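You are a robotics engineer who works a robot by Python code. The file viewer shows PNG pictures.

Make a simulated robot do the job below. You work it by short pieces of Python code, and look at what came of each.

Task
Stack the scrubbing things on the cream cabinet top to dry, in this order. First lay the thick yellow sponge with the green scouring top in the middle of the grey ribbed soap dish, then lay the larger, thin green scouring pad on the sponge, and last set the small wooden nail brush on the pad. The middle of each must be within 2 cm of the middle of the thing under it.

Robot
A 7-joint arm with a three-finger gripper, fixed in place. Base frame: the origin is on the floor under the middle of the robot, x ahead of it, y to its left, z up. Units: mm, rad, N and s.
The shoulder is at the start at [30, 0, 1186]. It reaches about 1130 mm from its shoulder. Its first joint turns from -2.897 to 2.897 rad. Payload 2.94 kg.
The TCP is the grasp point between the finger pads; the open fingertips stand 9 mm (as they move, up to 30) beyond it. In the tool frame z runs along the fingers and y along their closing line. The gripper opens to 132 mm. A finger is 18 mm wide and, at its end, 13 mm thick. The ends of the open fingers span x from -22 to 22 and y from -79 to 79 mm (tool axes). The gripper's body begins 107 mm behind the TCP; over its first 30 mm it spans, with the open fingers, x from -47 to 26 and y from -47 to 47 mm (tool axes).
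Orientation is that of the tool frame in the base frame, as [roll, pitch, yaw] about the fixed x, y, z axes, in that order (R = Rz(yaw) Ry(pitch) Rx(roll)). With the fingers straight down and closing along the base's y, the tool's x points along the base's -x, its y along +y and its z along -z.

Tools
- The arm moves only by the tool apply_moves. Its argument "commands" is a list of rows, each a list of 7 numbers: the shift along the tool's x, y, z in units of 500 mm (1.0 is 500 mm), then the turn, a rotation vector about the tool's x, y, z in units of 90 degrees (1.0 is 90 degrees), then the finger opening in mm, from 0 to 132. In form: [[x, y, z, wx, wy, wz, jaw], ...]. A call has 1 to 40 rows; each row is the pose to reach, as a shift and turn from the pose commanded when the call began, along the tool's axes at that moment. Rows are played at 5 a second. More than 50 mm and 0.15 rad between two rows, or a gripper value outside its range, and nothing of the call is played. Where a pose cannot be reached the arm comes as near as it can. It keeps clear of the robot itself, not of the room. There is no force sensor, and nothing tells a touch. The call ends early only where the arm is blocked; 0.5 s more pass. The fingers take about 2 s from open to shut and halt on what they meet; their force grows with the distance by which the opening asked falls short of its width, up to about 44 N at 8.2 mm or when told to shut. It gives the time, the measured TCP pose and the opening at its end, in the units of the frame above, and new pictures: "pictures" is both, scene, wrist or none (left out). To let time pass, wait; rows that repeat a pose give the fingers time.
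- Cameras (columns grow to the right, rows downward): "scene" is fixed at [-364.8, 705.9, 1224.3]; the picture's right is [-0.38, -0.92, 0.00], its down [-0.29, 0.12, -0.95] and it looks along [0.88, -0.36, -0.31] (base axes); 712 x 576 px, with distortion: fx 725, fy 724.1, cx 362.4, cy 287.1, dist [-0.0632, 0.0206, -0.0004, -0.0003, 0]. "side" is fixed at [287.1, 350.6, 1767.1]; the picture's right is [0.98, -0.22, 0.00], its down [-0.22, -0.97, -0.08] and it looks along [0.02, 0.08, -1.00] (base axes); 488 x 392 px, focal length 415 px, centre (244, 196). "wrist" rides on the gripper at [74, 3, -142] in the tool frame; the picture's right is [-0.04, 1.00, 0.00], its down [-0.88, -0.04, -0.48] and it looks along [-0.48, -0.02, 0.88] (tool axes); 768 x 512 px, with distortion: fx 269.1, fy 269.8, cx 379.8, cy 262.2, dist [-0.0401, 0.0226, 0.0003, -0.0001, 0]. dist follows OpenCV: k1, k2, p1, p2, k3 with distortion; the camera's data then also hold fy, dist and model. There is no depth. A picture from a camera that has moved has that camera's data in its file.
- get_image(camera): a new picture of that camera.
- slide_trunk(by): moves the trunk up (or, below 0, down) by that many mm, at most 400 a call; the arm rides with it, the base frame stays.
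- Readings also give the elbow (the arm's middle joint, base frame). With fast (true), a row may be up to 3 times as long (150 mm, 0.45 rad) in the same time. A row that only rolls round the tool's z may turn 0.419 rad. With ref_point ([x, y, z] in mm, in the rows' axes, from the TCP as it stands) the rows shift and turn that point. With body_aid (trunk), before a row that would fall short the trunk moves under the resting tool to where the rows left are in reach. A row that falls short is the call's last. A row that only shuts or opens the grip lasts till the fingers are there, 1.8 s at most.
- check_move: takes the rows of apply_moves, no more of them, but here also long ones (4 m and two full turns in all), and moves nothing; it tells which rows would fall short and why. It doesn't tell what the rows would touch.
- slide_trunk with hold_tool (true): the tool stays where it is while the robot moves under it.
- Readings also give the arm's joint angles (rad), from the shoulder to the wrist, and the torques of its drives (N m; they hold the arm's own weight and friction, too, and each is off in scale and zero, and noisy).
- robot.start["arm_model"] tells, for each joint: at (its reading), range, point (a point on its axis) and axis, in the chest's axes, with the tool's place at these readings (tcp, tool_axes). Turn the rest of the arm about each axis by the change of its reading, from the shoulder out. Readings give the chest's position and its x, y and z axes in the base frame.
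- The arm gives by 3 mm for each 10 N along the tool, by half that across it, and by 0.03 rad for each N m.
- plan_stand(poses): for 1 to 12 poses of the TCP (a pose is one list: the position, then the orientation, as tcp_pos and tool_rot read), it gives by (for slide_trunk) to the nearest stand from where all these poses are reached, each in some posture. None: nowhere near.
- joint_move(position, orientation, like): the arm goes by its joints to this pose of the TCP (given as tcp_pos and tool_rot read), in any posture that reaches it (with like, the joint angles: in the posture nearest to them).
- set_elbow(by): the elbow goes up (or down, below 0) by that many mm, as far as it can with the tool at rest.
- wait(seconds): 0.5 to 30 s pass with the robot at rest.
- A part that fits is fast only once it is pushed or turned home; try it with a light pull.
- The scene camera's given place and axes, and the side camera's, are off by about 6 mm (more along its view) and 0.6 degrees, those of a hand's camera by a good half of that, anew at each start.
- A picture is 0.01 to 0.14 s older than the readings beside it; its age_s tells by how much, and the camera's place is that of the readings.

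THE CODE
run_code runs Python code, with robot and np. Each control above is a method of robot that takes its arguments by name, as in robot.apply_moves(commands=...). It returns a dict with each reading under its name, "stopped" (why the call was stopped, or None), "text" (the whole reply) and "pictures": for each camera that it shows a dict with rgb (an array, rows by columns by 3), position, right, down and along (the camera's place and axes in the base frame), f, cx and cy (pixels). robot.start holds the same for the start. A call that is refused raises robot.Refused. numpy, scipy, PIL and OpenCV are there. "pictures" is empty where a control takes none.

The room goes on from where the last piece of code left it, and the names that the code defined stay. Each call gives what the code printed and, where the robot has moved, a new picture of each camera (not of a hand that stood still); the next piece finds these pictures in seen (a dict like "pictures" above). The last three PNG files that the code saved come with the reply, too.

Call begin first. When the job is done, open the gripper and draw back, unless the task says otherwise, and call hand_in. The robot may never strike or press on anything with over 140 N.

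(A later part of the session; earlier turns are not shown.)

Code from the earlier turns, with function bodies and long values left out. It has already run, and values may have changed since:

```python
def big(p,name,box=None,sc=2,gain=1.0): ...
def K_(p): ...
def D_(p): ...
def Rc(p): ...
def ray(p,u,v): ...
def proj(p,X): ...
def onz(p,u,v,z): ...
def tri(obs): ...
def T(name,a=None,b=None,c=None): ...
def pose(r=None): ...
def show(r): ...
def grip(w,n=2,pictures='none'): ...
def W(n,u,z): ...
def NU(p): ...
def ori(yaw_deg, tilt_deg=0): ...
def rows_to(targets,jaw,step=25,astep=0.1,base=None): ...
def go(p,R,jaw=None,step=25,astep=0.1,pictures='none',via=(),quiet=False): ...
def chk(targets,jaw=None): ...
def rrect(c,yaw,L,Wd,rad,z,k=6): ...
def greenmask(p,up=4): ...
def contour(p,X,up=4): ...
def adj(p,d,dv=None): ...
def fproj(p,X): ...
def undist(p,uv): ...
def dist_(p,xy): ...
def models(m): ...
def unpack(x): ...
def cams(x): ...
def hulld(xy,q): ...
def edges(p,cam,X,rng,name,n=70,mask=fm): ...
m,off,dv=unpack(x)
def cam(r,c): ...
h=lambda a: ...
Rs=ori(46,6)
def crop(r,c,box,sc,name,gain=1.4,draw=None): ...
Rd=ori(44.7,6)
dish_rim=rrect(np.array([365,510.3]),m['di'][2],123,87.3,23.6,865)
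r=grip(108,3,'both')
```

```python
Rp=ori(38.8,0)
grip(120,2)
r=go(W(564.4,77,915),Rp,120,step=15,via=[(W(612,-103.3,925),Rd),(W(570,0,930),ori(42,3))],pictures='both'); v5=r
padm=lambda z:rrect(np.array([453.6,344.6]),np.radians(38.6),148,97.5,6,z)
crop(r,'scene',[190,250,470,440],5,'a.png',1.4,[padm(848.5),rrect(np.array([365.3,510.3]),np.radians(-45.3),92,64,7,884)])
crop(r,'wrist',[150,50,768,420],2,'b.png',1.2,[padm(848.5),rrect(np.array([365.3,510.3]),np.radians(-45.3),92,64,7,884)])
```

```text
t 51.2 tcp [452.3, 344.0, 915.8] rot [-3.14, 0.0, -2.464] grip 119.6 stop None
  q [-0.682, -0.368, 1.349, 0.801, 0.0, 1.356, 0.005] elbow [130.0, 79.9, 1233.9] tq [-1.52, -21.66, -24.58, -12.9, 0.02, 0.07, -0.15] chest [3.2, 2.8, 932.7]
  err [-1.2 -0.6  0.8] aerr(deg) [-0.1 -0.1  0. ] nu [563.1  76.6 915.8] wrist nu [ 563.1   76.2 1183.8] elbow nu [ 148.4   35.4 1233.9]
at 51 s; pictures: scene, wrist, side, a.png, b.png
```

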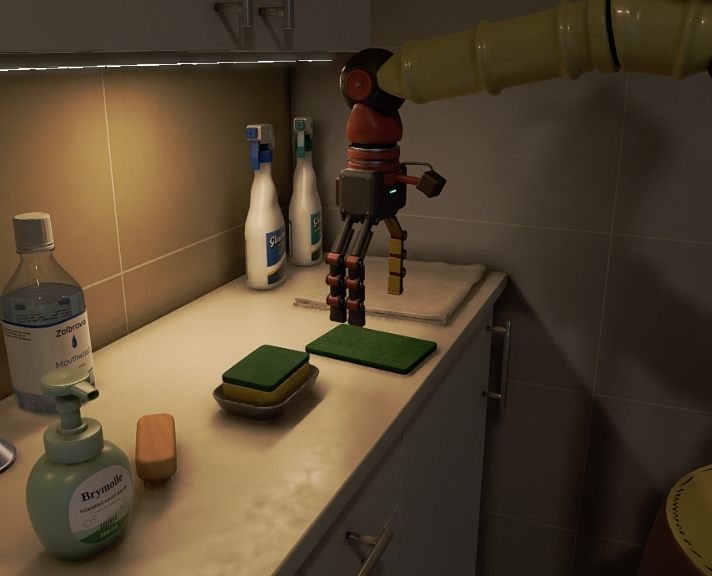

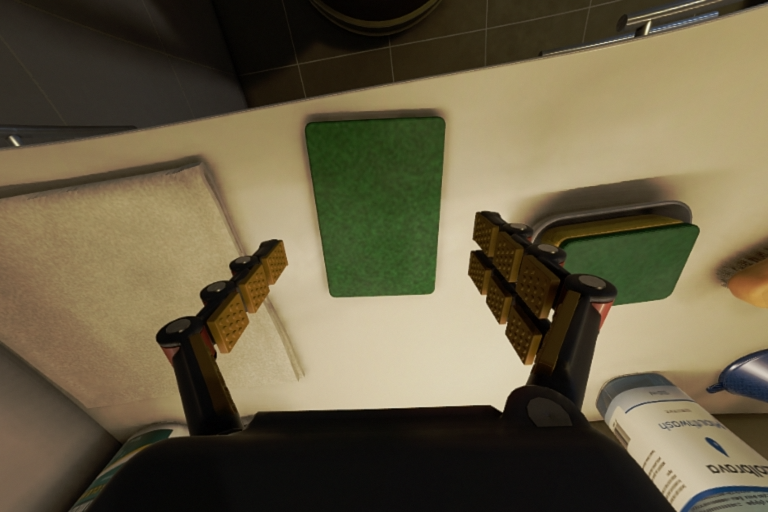

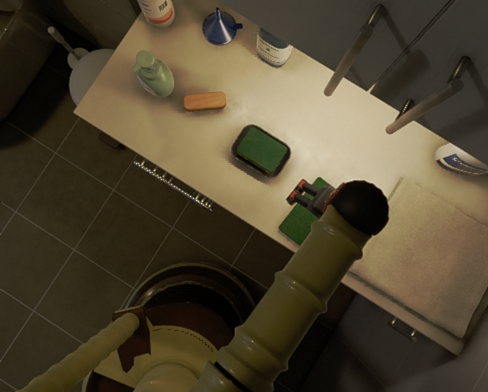

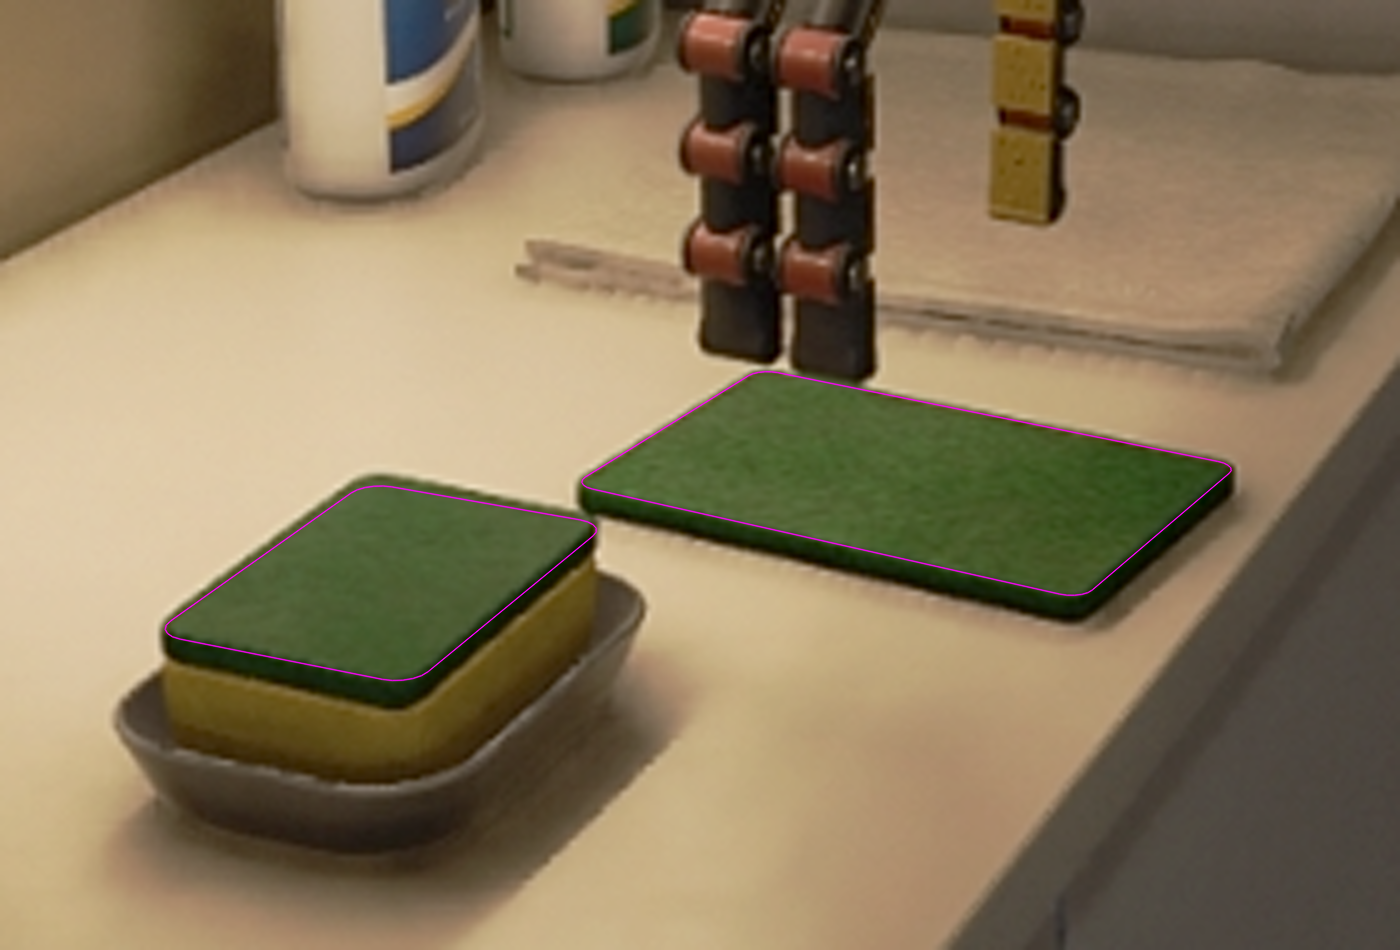

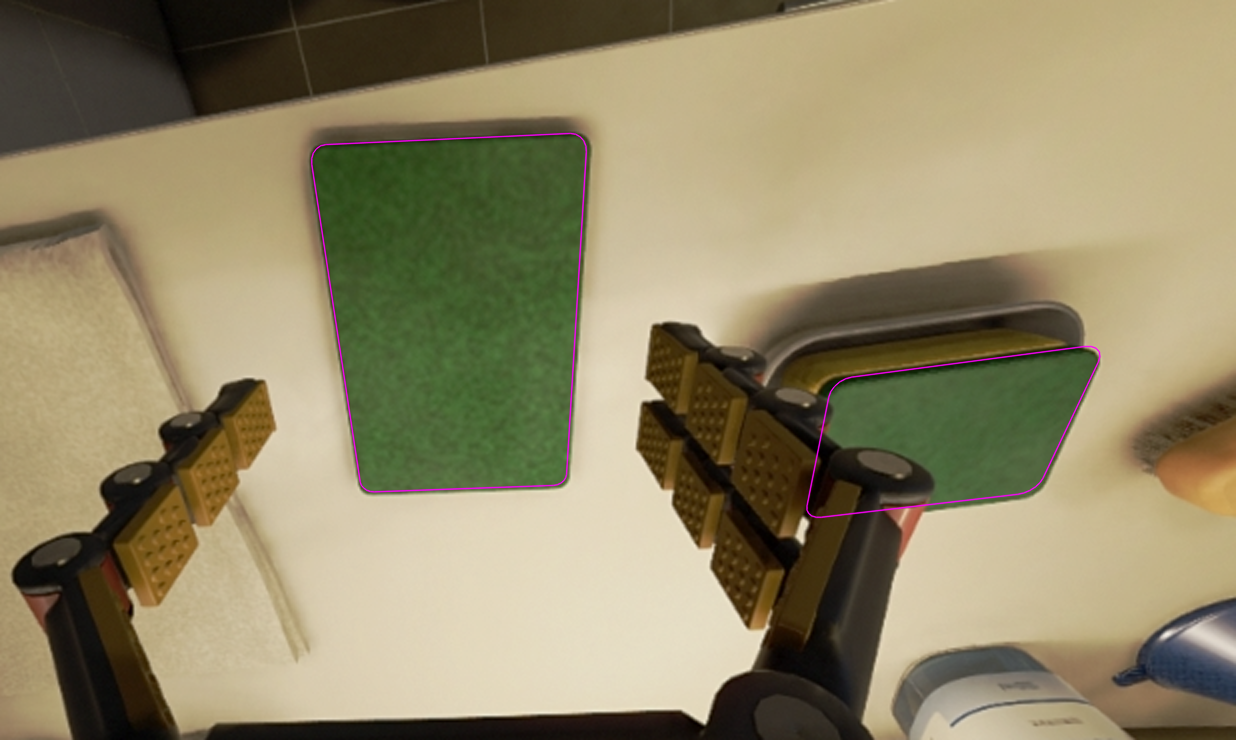

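```python
grip(110,2)
r=go(W(564.6,77,875),Rp,110,step=12)
r=go(W(564.6,77,862.5),Rp,110,step=4,pictures='both')
def tips(r,w,ext):
    p0,R0=pose(r)
    f=lambda pts:np.array([p0+R0@np.array(q) for q in pts])
    return [f([(-22,w/2,ext),(22,w/2,ext),(22,w/2+13,ext),(-22,w/2+13,ext)]),f([(-9,-w/2,ext),(9,-w/2,ext),(9,-w/2-13,ext),(-9,-w/2-13,ext)])]
crop(r,'scene',[290,280,450,400],8,'a.png',1.4,tips(r,110,17))
crop(r,'wrist',[150,50,620,420],3,'b.png',1.2,[padm(848.5)]+tips(r,110,17))
```

```text
t 53.5 tcp [451.9, 343.4, 874.8] rot [-3.139, -0.002, -2.473] grip 109.5 stop None
  q [-0.682, -0.375, 1.414, 0.81, 0.0, 1.29, 0.014] elbow [133.2, 84.5, 1219.5] tq [-1.21, -21.57, -25.36, -13.03, 0.1, 0.09, -0.17] chest [3.2, 2.7, 932.7]
  err [-1.8 -1.4 -0.2] aerr(deg) [-0.2 -0.  -0.5] nu [562.4  76.7 874.8] wrist nu [ 563.    76.1 1142.8] elbow nu [ 153.9   34.4 1219.5]
t 54.7 tcp [451.8, 345.3, 863.3] rot [-3.139, -0.002, -2.473] grip 109.5 stop None
  q [-0.682, -0.368, 1.424, 0.817, 0.0, 1.269, 0.014] elbow [132.9, 86.0, 1215.9] tq [-1.3, -22.84, -25.21, -12.69, 0.06, 0.25, -0.24] chest [3.3, 2.8, 932.6]
  err [-1.9  0.5  0.8] aerr(deg) [-0.2 -0.  -0.5] nu [563.6  75.3 863.3] wrist nu [ 564.2   74.7 1131.3] elbow nu [ 154.8   33.2 1215.9]
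at 55 s; pictures: scene, wrist, side, a.png, b.png
```

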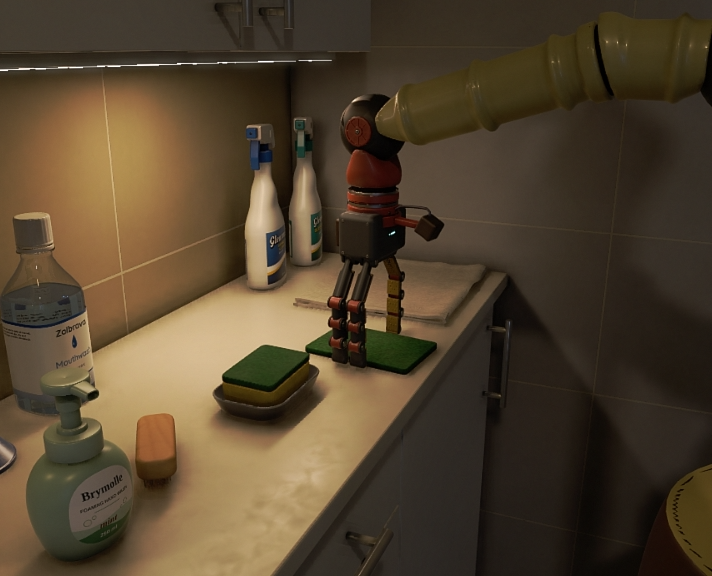

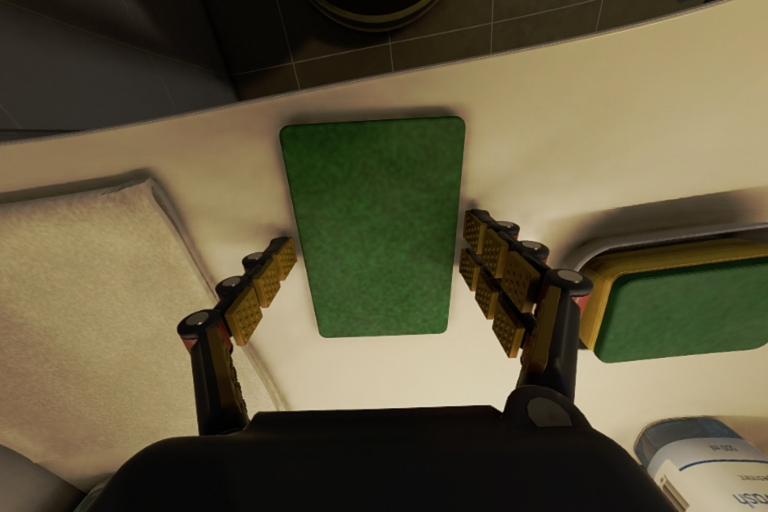

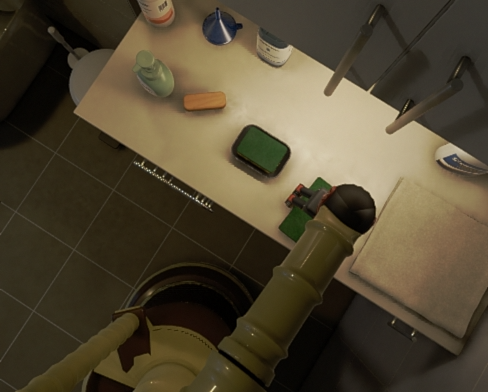

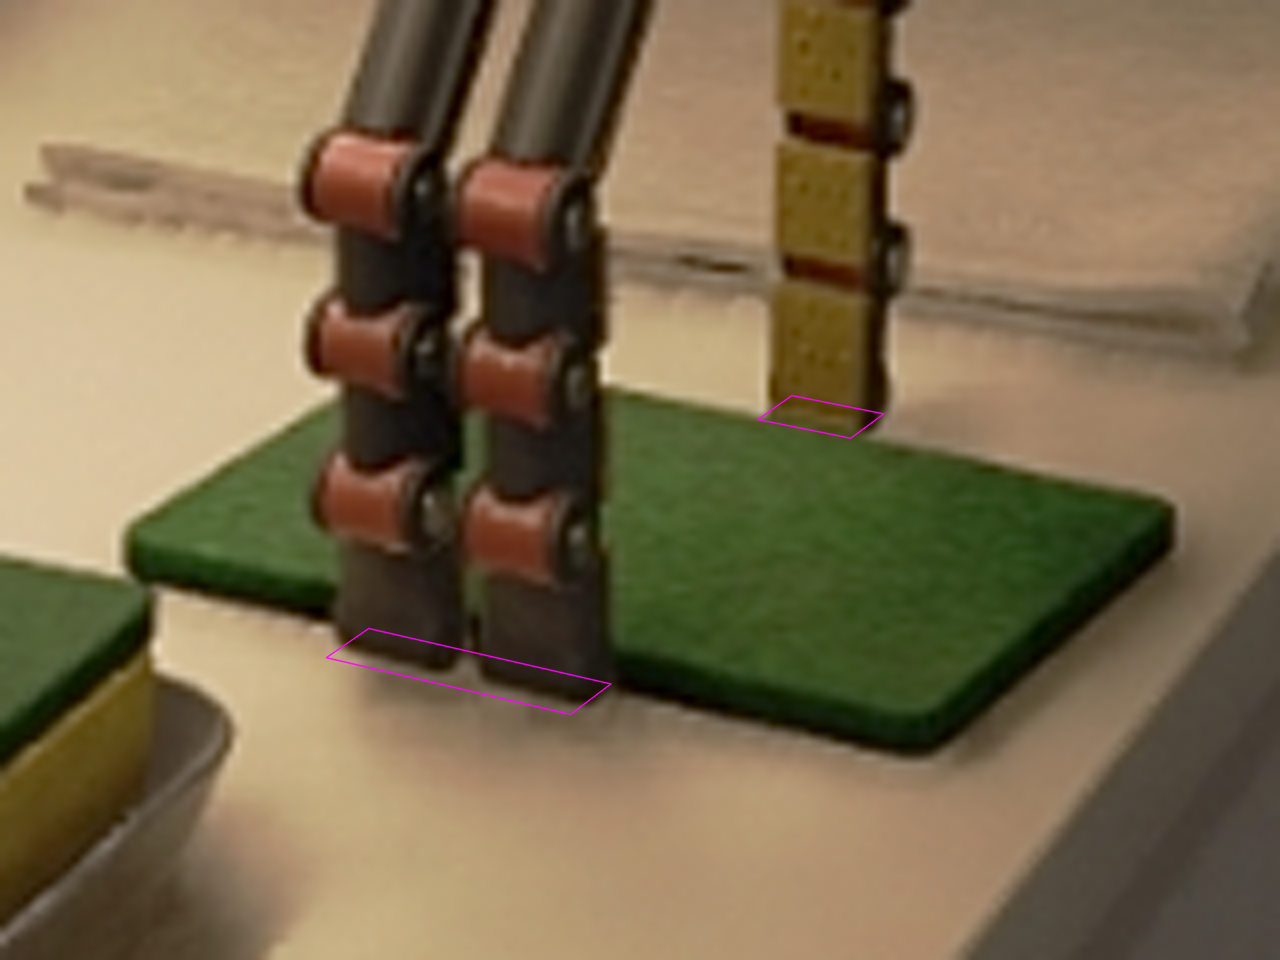

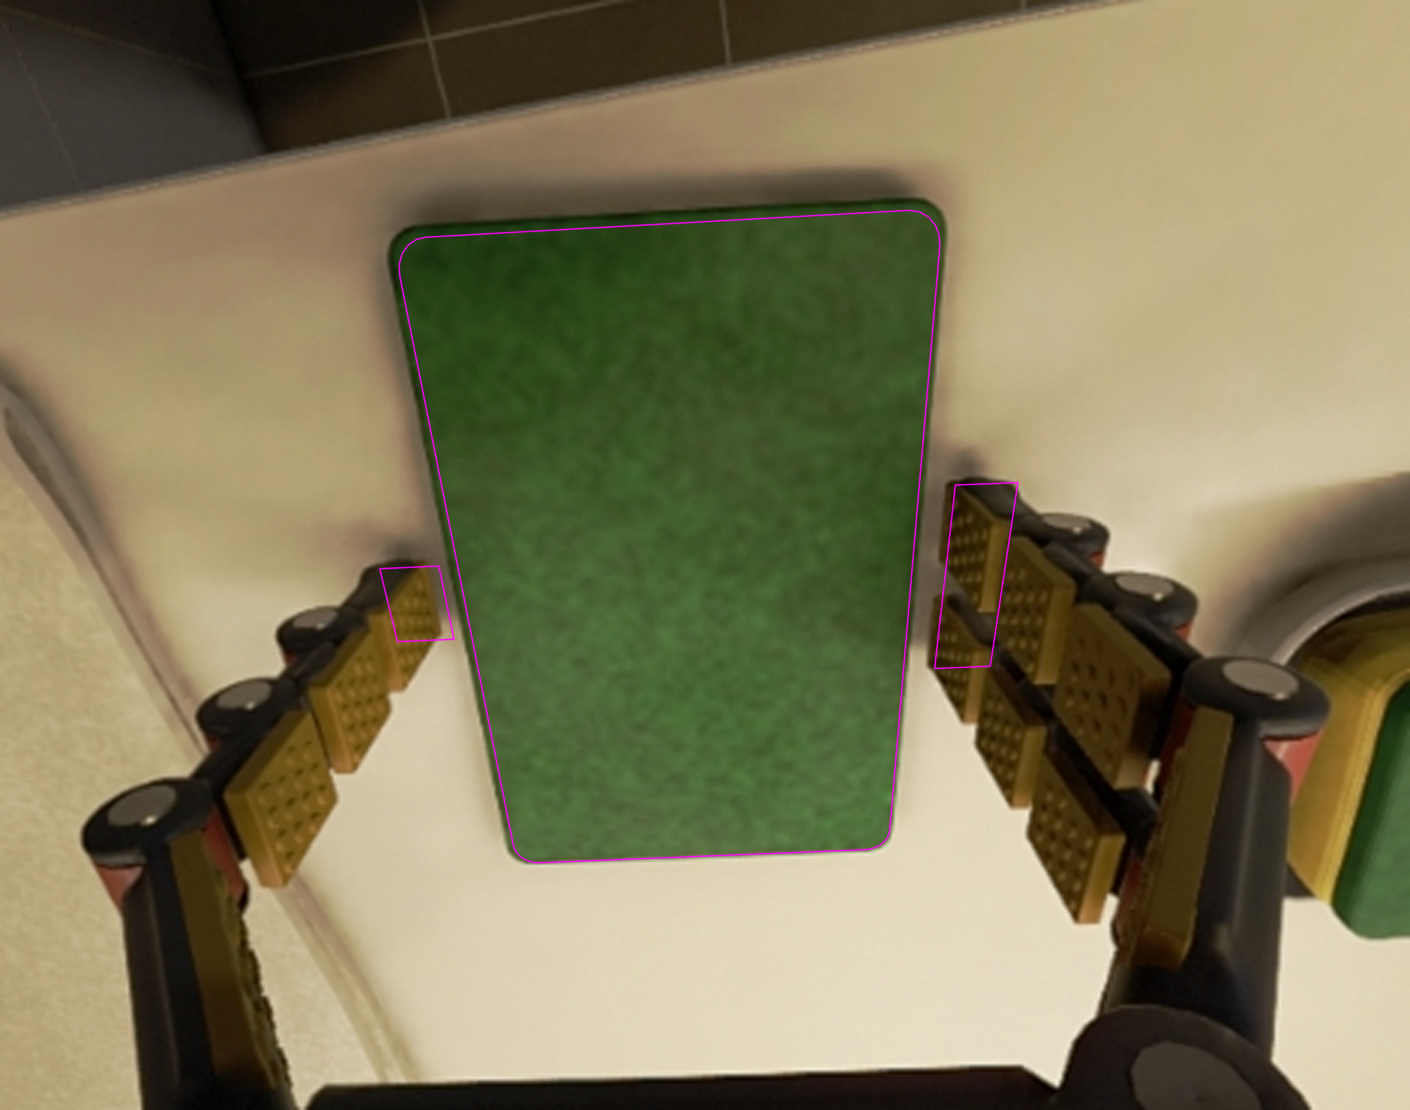

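```python
r=grip(100,3); show(r)
r=grip(96,3); show(r)
r=grip(91,3,'both'); show(r)
crop(r,'scene',[290,280,450,400],8,'a.png',1.4)
crop(r,'wrist',[150,50,620,420],3,'b.png',1.2,[padm(848.5)])
```

```text
t 55.8 tcp [452.0, 343.7, 863.5] rot [3.139, 0.003, -2.473] grip 100.2 stop None
  q [-0.681, -0.377, 1.428, 0.82, 0.003, 1.262, 0.01] elbow [132.7, 83.2, 1218.3] tq [-1.17, -21.95, -24.98, -13.03, 0.0, 0.19, -0.15] chest [3.2, 2.7, 932.7]
t 57.8 tcp [453.4, 344.7, 863.7] rot [-3.135, 0.002, -2.464] grip 94.9 stop None
  q [-0.686, -0.372, 1.422, 0.819, -0.005, 1.265, 0.01] elbow [133.9, 83.6, 1216.5] tq [-1.35, -20.22, -23.69, -12.17, -0.11, 0.25, -0.11] chest [3.0, 2.6, 932.7]
t 58.8 tcp [453.5, 343.4, 864.2] rot [-3.14, 0.0, -2.465] grip 91.6 stop None
  q [-0.682, -0.37, 1.421, 0.819, 0.0, 1.267, 0.005] elbow [133.5, 83.1, 1217.8] tq [-0.53, -20.03, -23.35, -11.36, -0.26, 0.03, -0.13] chest [2.9, 2.6, 932.7]
at 59 s; pictures: scene, wrist, side, a.png, b.png
```

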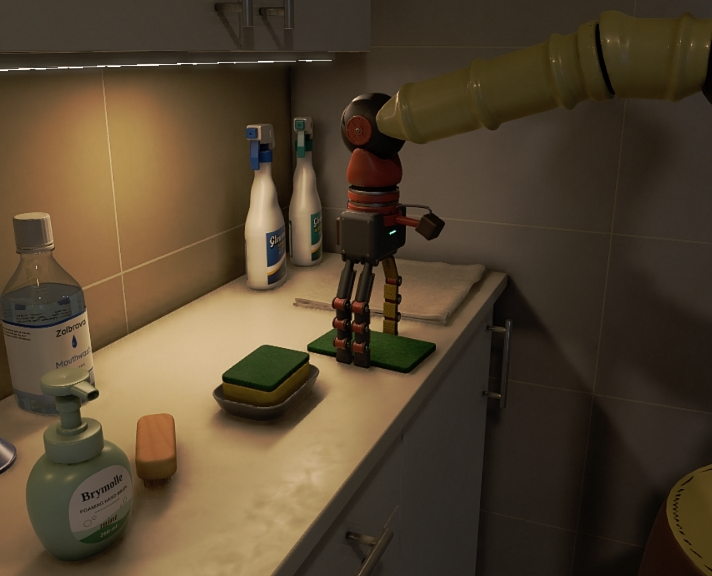

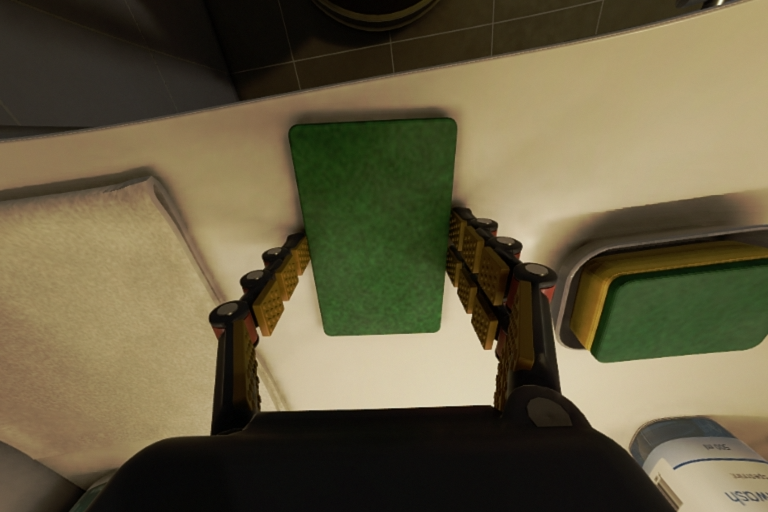

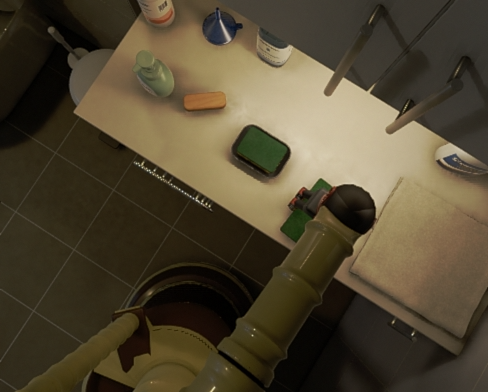

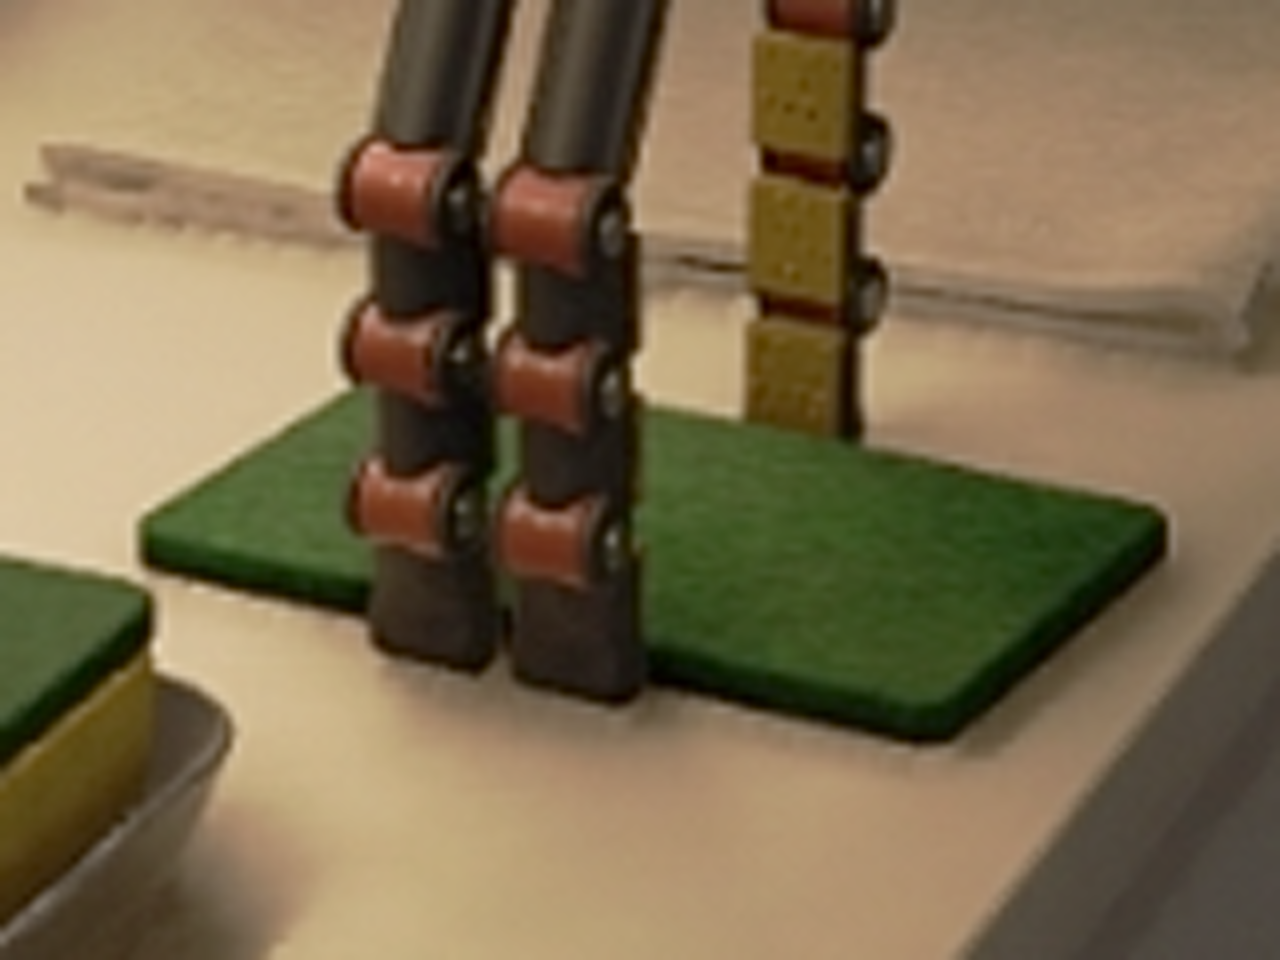

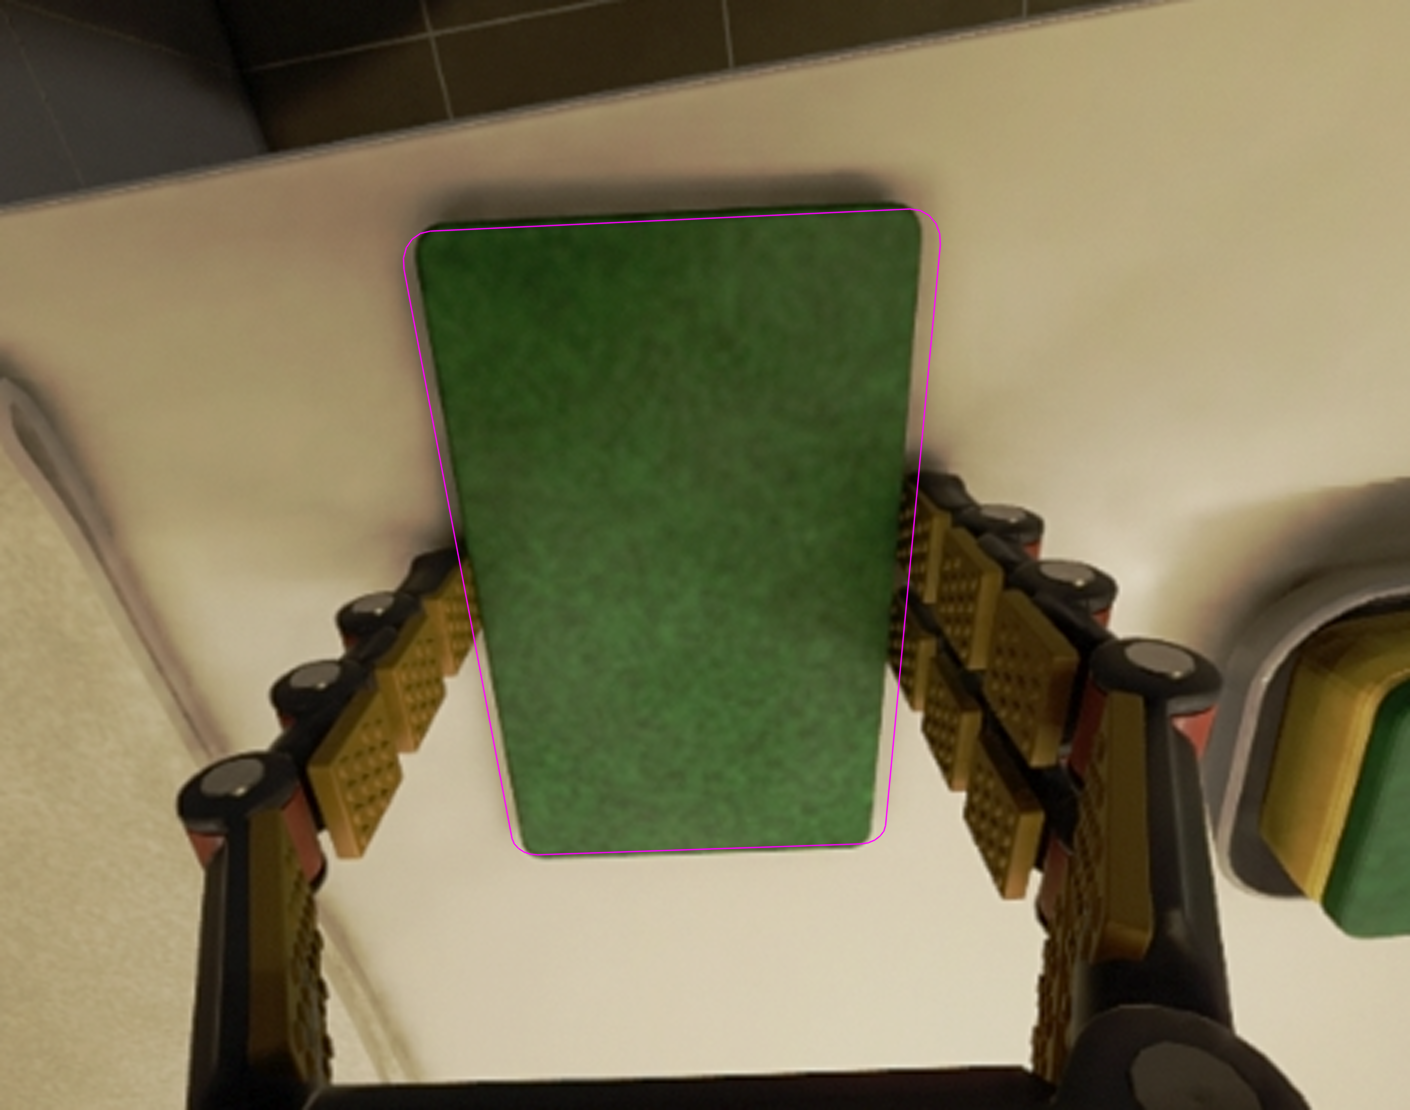

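```python
r=go(W(564.6,77,880),Rp,step=4,pictures='both')
crop(r,'scene',[290,280,450,400],8,'a.png',1.4)
```

```text
t 60.1 tcp [452.3, 343.8, 880.8] rot [-3.139, 0.0, -2.465] grip 91.1 stop None
  q [-0.684, -0.37, 1.398, 0.817, -0.003, 1.295, 0.009] elbow [129.0, 82.0, 1222.8] tq [-1.42, -22.14, -24.15, -13.52, -0.05, 0.21, -0.08] chest [3.2, 2.7, 932.7]
  err [-1.4 -1.   0.8] aerr(deg) [-0.1 -0.1 -0. ] nu [562.9  76.7 880.8] wrist nu [ 563.    76.  1148.8] elbow nu [ 149.2   33.2 1222.8]
at 60 s; pictures: scene, wrist, side, a.png
```

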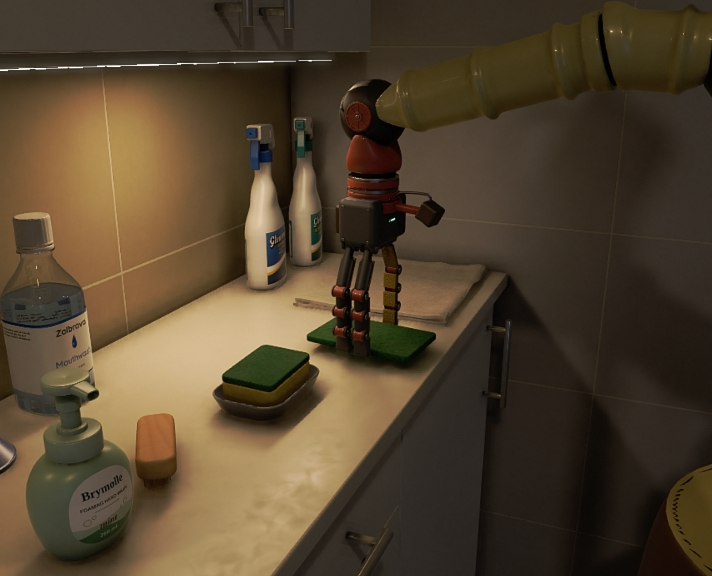

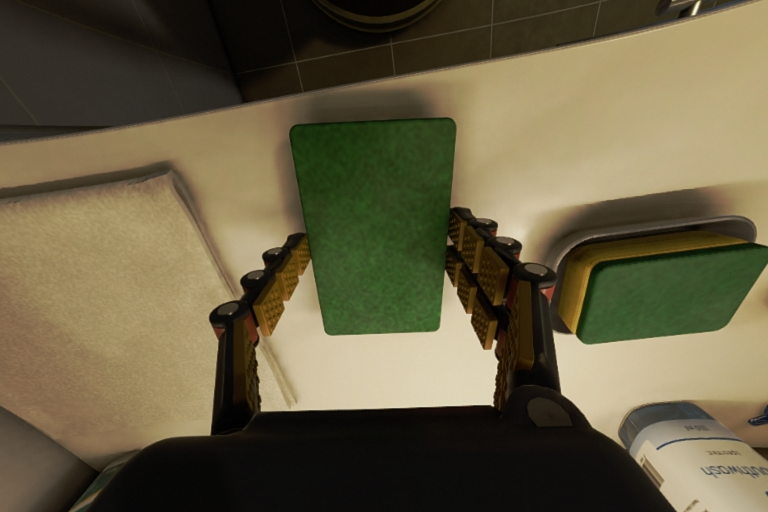

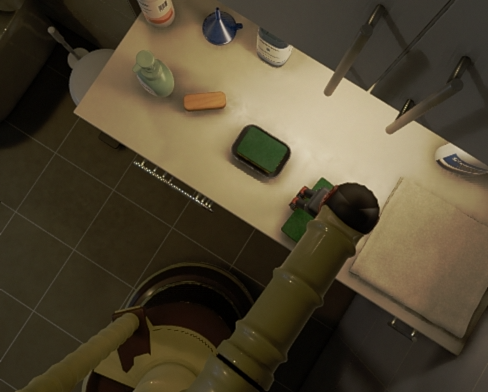

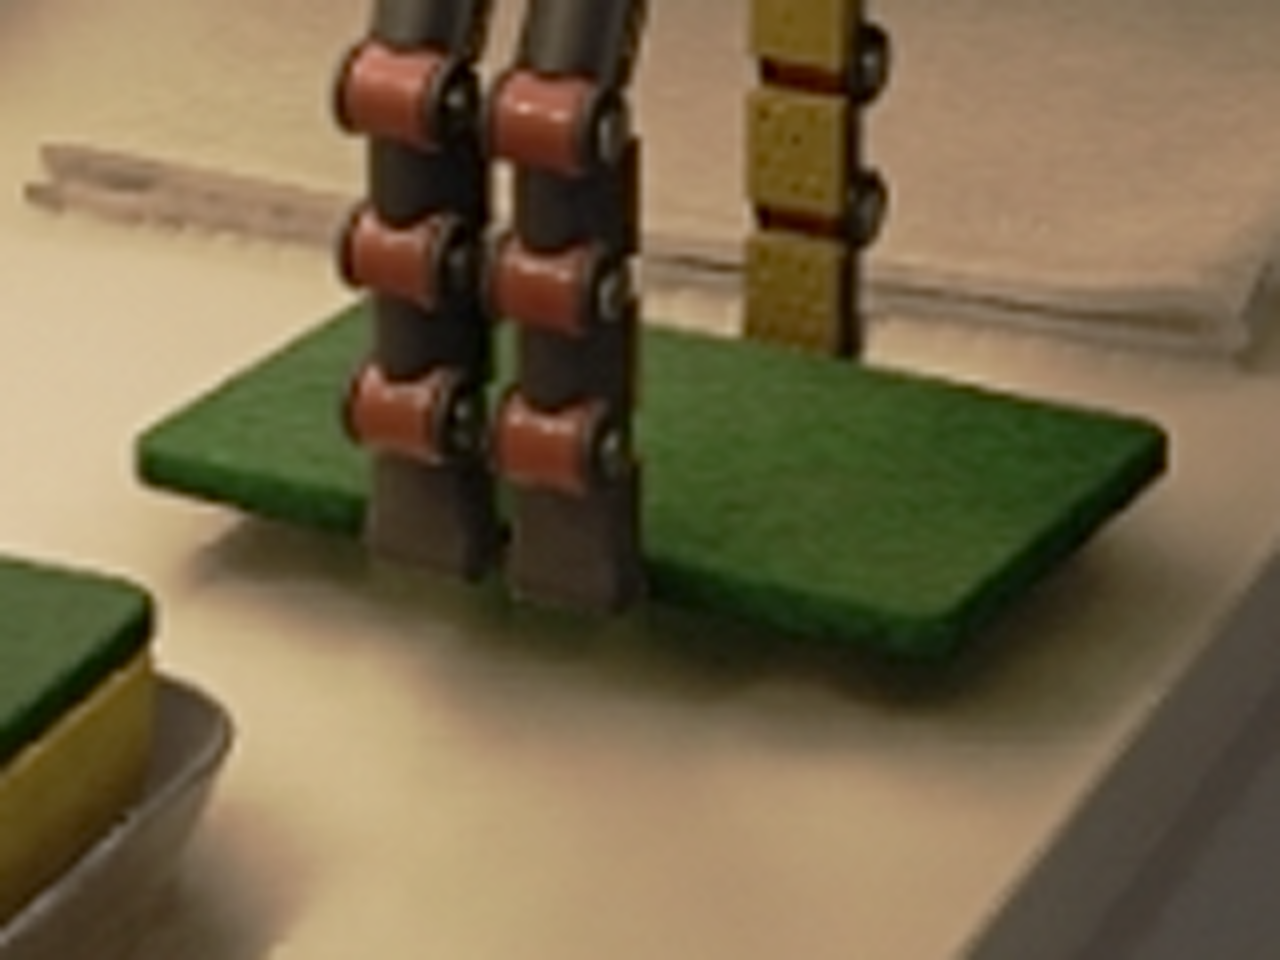

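```python
Rq=ori(134.8,0)
r=go(W(564.6,60,926),ori(38.8,0),step=10)
r=go(W(575,-20,926),Rq,step=10,astep=0.08)
r=go(W(619.8,-102.3,922),Rq,step=10,via=[(W(590,-90,926),Rq)],pictures='both')
spm=lambda z:rrect(np.array([365.8,510.3]),np.radians(-45.3),93,64,7,z)
crop(r,'scene',[170,270,370,440],6,'a.png',1.4,[spm(885)])
crop(r,'wrist',[150,50,620,420],3,'b.png',1.2,[spm(885)])
```

```text
t 61.6 tcp [441.1, 354.9, 926.2] rot [-3.136, -0.002, -2.463] grip 91.1 stop None
  q [-0.714, -0.37, 1.33, 0.806, -0.005, 1.372, 0.038] elbow [124.8, 83.2, 1233.8] tq [-0.68, -21.06, -24.7, -13.18, 0.17, 0.2, -0.18] chest [3.2, 2.8, 932.6]
  err [-0.6 -1.9  0.2] aerr(deg) [-0.3 -0.1  0.1] nu [562.9  61.  926.2] wrist nu [ 563.5   59.5 1194.2] elbow nu [ 147.1   29.4 1233.8]
t 66.2 tcp [393.8, 421.0, 926.3] rot [-3.138, -0.004, -0.786] grip 91.1 stop None
  q [-0.86, -0.332, 1.319, 0.768, -0.003, 1.381, -1.492] elbow [118.8, 104.2, 1234.7] tq [-1.31, -22.61, -24.81, -13.3, -0.17, 0.26, -0.23] chest [2.9, 3.2, 932.7]
  err [1.4 0.3 0.3] aerr(deg) [-0.  -0.3  0.2] nu [576.2 -19.2 926.3] wrist nu [ 575.2  -20.3 1194.3] elbow nu [ 157.7   10.3 1234.7]
t 69.0 tcp [366.2, 509.7, 922.4] rot [-3.139, -0.002, -0.792] grip 91.1 stop None
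  q [-0.99, -0.126, 1.229, 0.628, -0.003, 1.405, -1.36] elbow [132.2, 157.3, 1218.6] tq [-1.11, -27.39, -25.32, -12.47, 0.1, 0.17, -0.23] chest [2.8, 2.8, 932.1]
  err [ 0.3 -0.9  0.4] aerr(deg) [ 0.  -0.2 -0.2] nu [ 619.4 -101.5  922.4] wrist nu [ 618.7 -102.  1190.4] elbow nu [ 204.7  -17.7 1218.6]
at 69 s; pictures: scene, wrist, side, a.png, b.png
```

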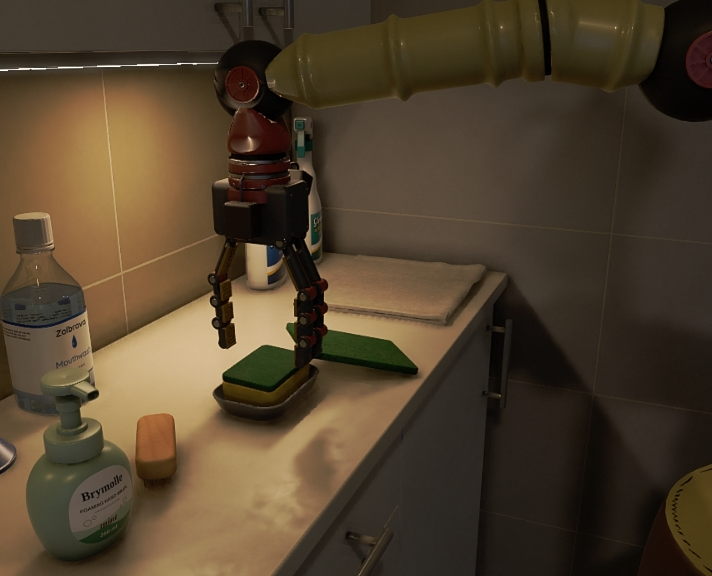

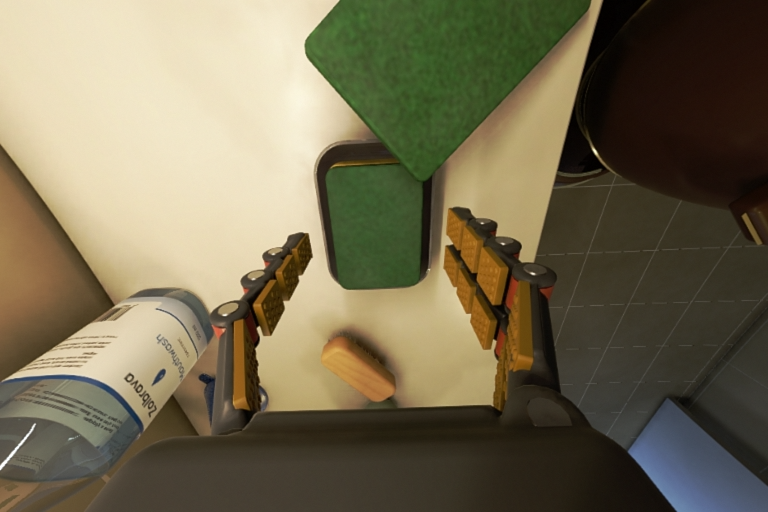

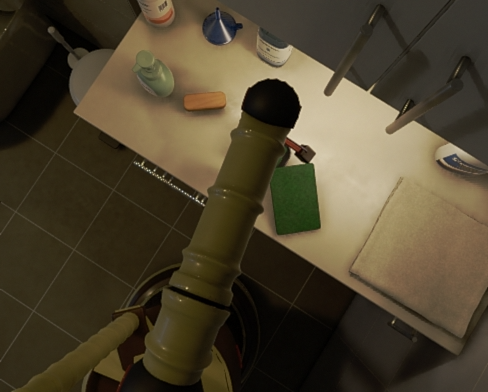

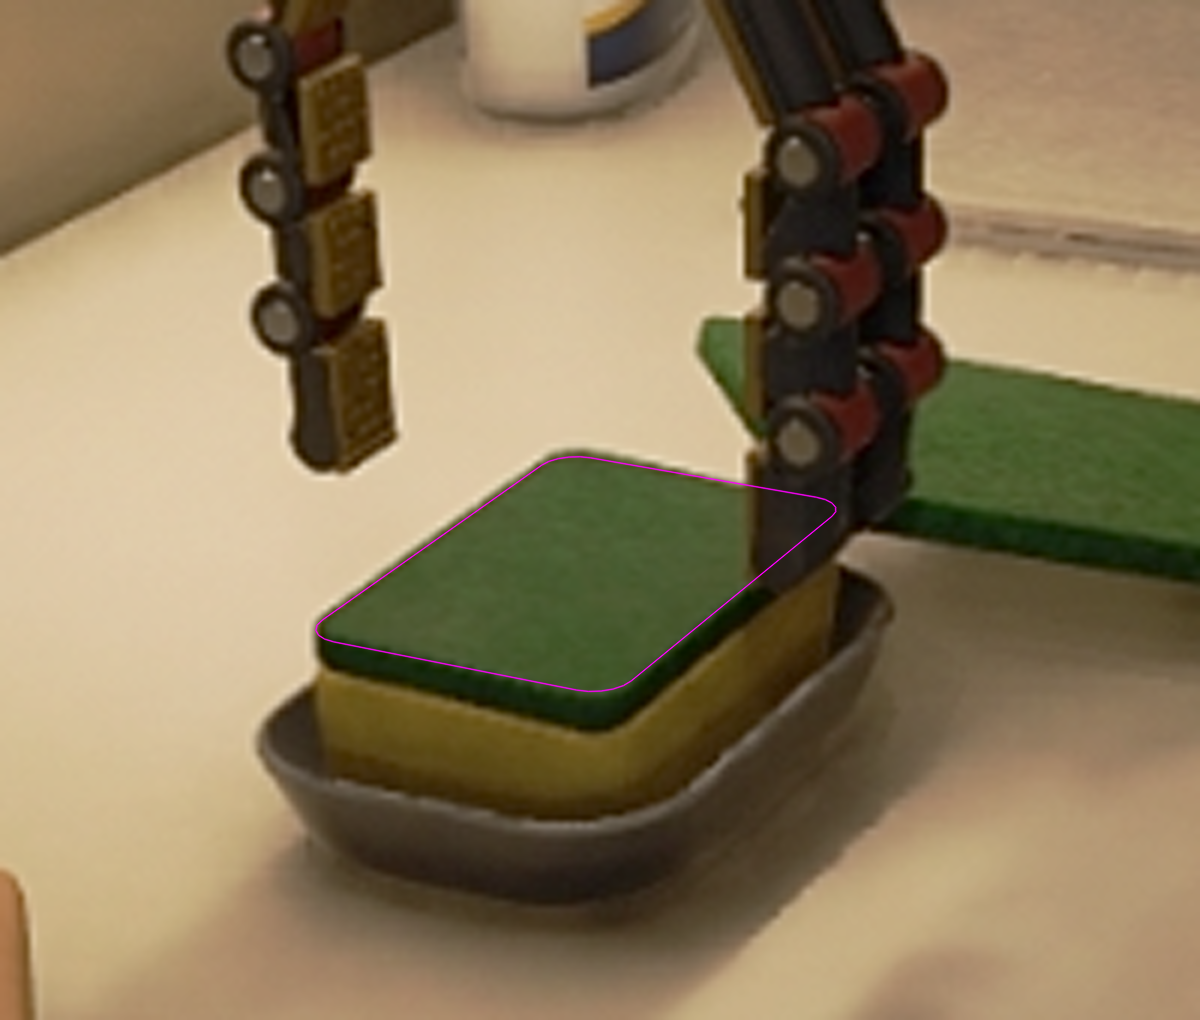

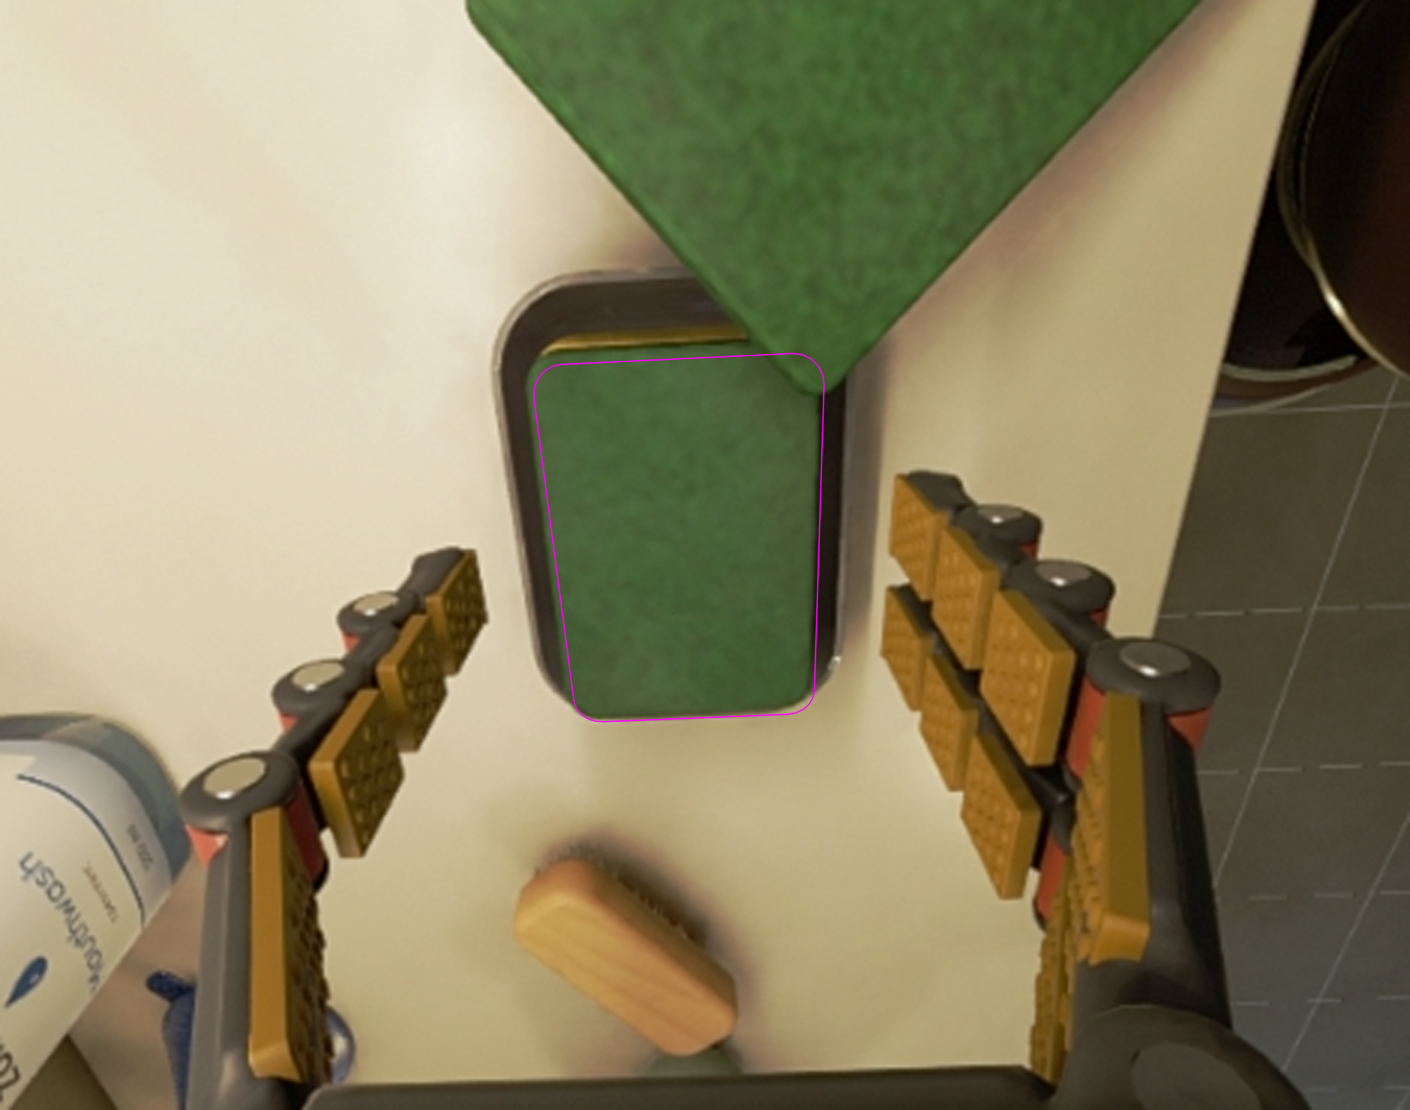

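```python
v6=r
grip(125,2)
v7=go(W(520,-170,950),ori(60,0),step=20,astep=0.12,via=[(W(590,-115,940),Rq)],pictures='both')
v7['pictures']['side']=robot.get_image(camera='side')['pictures']['side']
crop(v7,'scene',[190,270,450,440],5,'a.png',1.4)
crop(v7,'side',[210,100,370,260],7,'b.png',1.2)
crop(v7,'wrist',[0,50,500,420],3,'c.png',1.2)
```

```text
t 73.2 tcp [246.1, 488.9, 949.1] rot [-3.136, 0.003, -2.102] grip 125.0 stop None
  q [-1.155, -0.41, 1.325, 0.808, -0.005, 1.41, 0.119] elbow [76.1, 104.7, 1242.7] tq [-0.51, -20.63, -24.32, -13.26, 0.2, 0.24, -0.22] chest [2.0, 3.1, 933.4]
  err [-1.4  1.  -0.9] aerr(deg) [-0.  -0.4 -0.4] nu [ 519.7 -171.7  949.1] wrist nu [ 518.6 -172.9 1217.1] elbow nu [ 127.8  -20.2 1242.7]
at 73 s; pictures: scene, wrist, side, a.png, b.png, c.png
```

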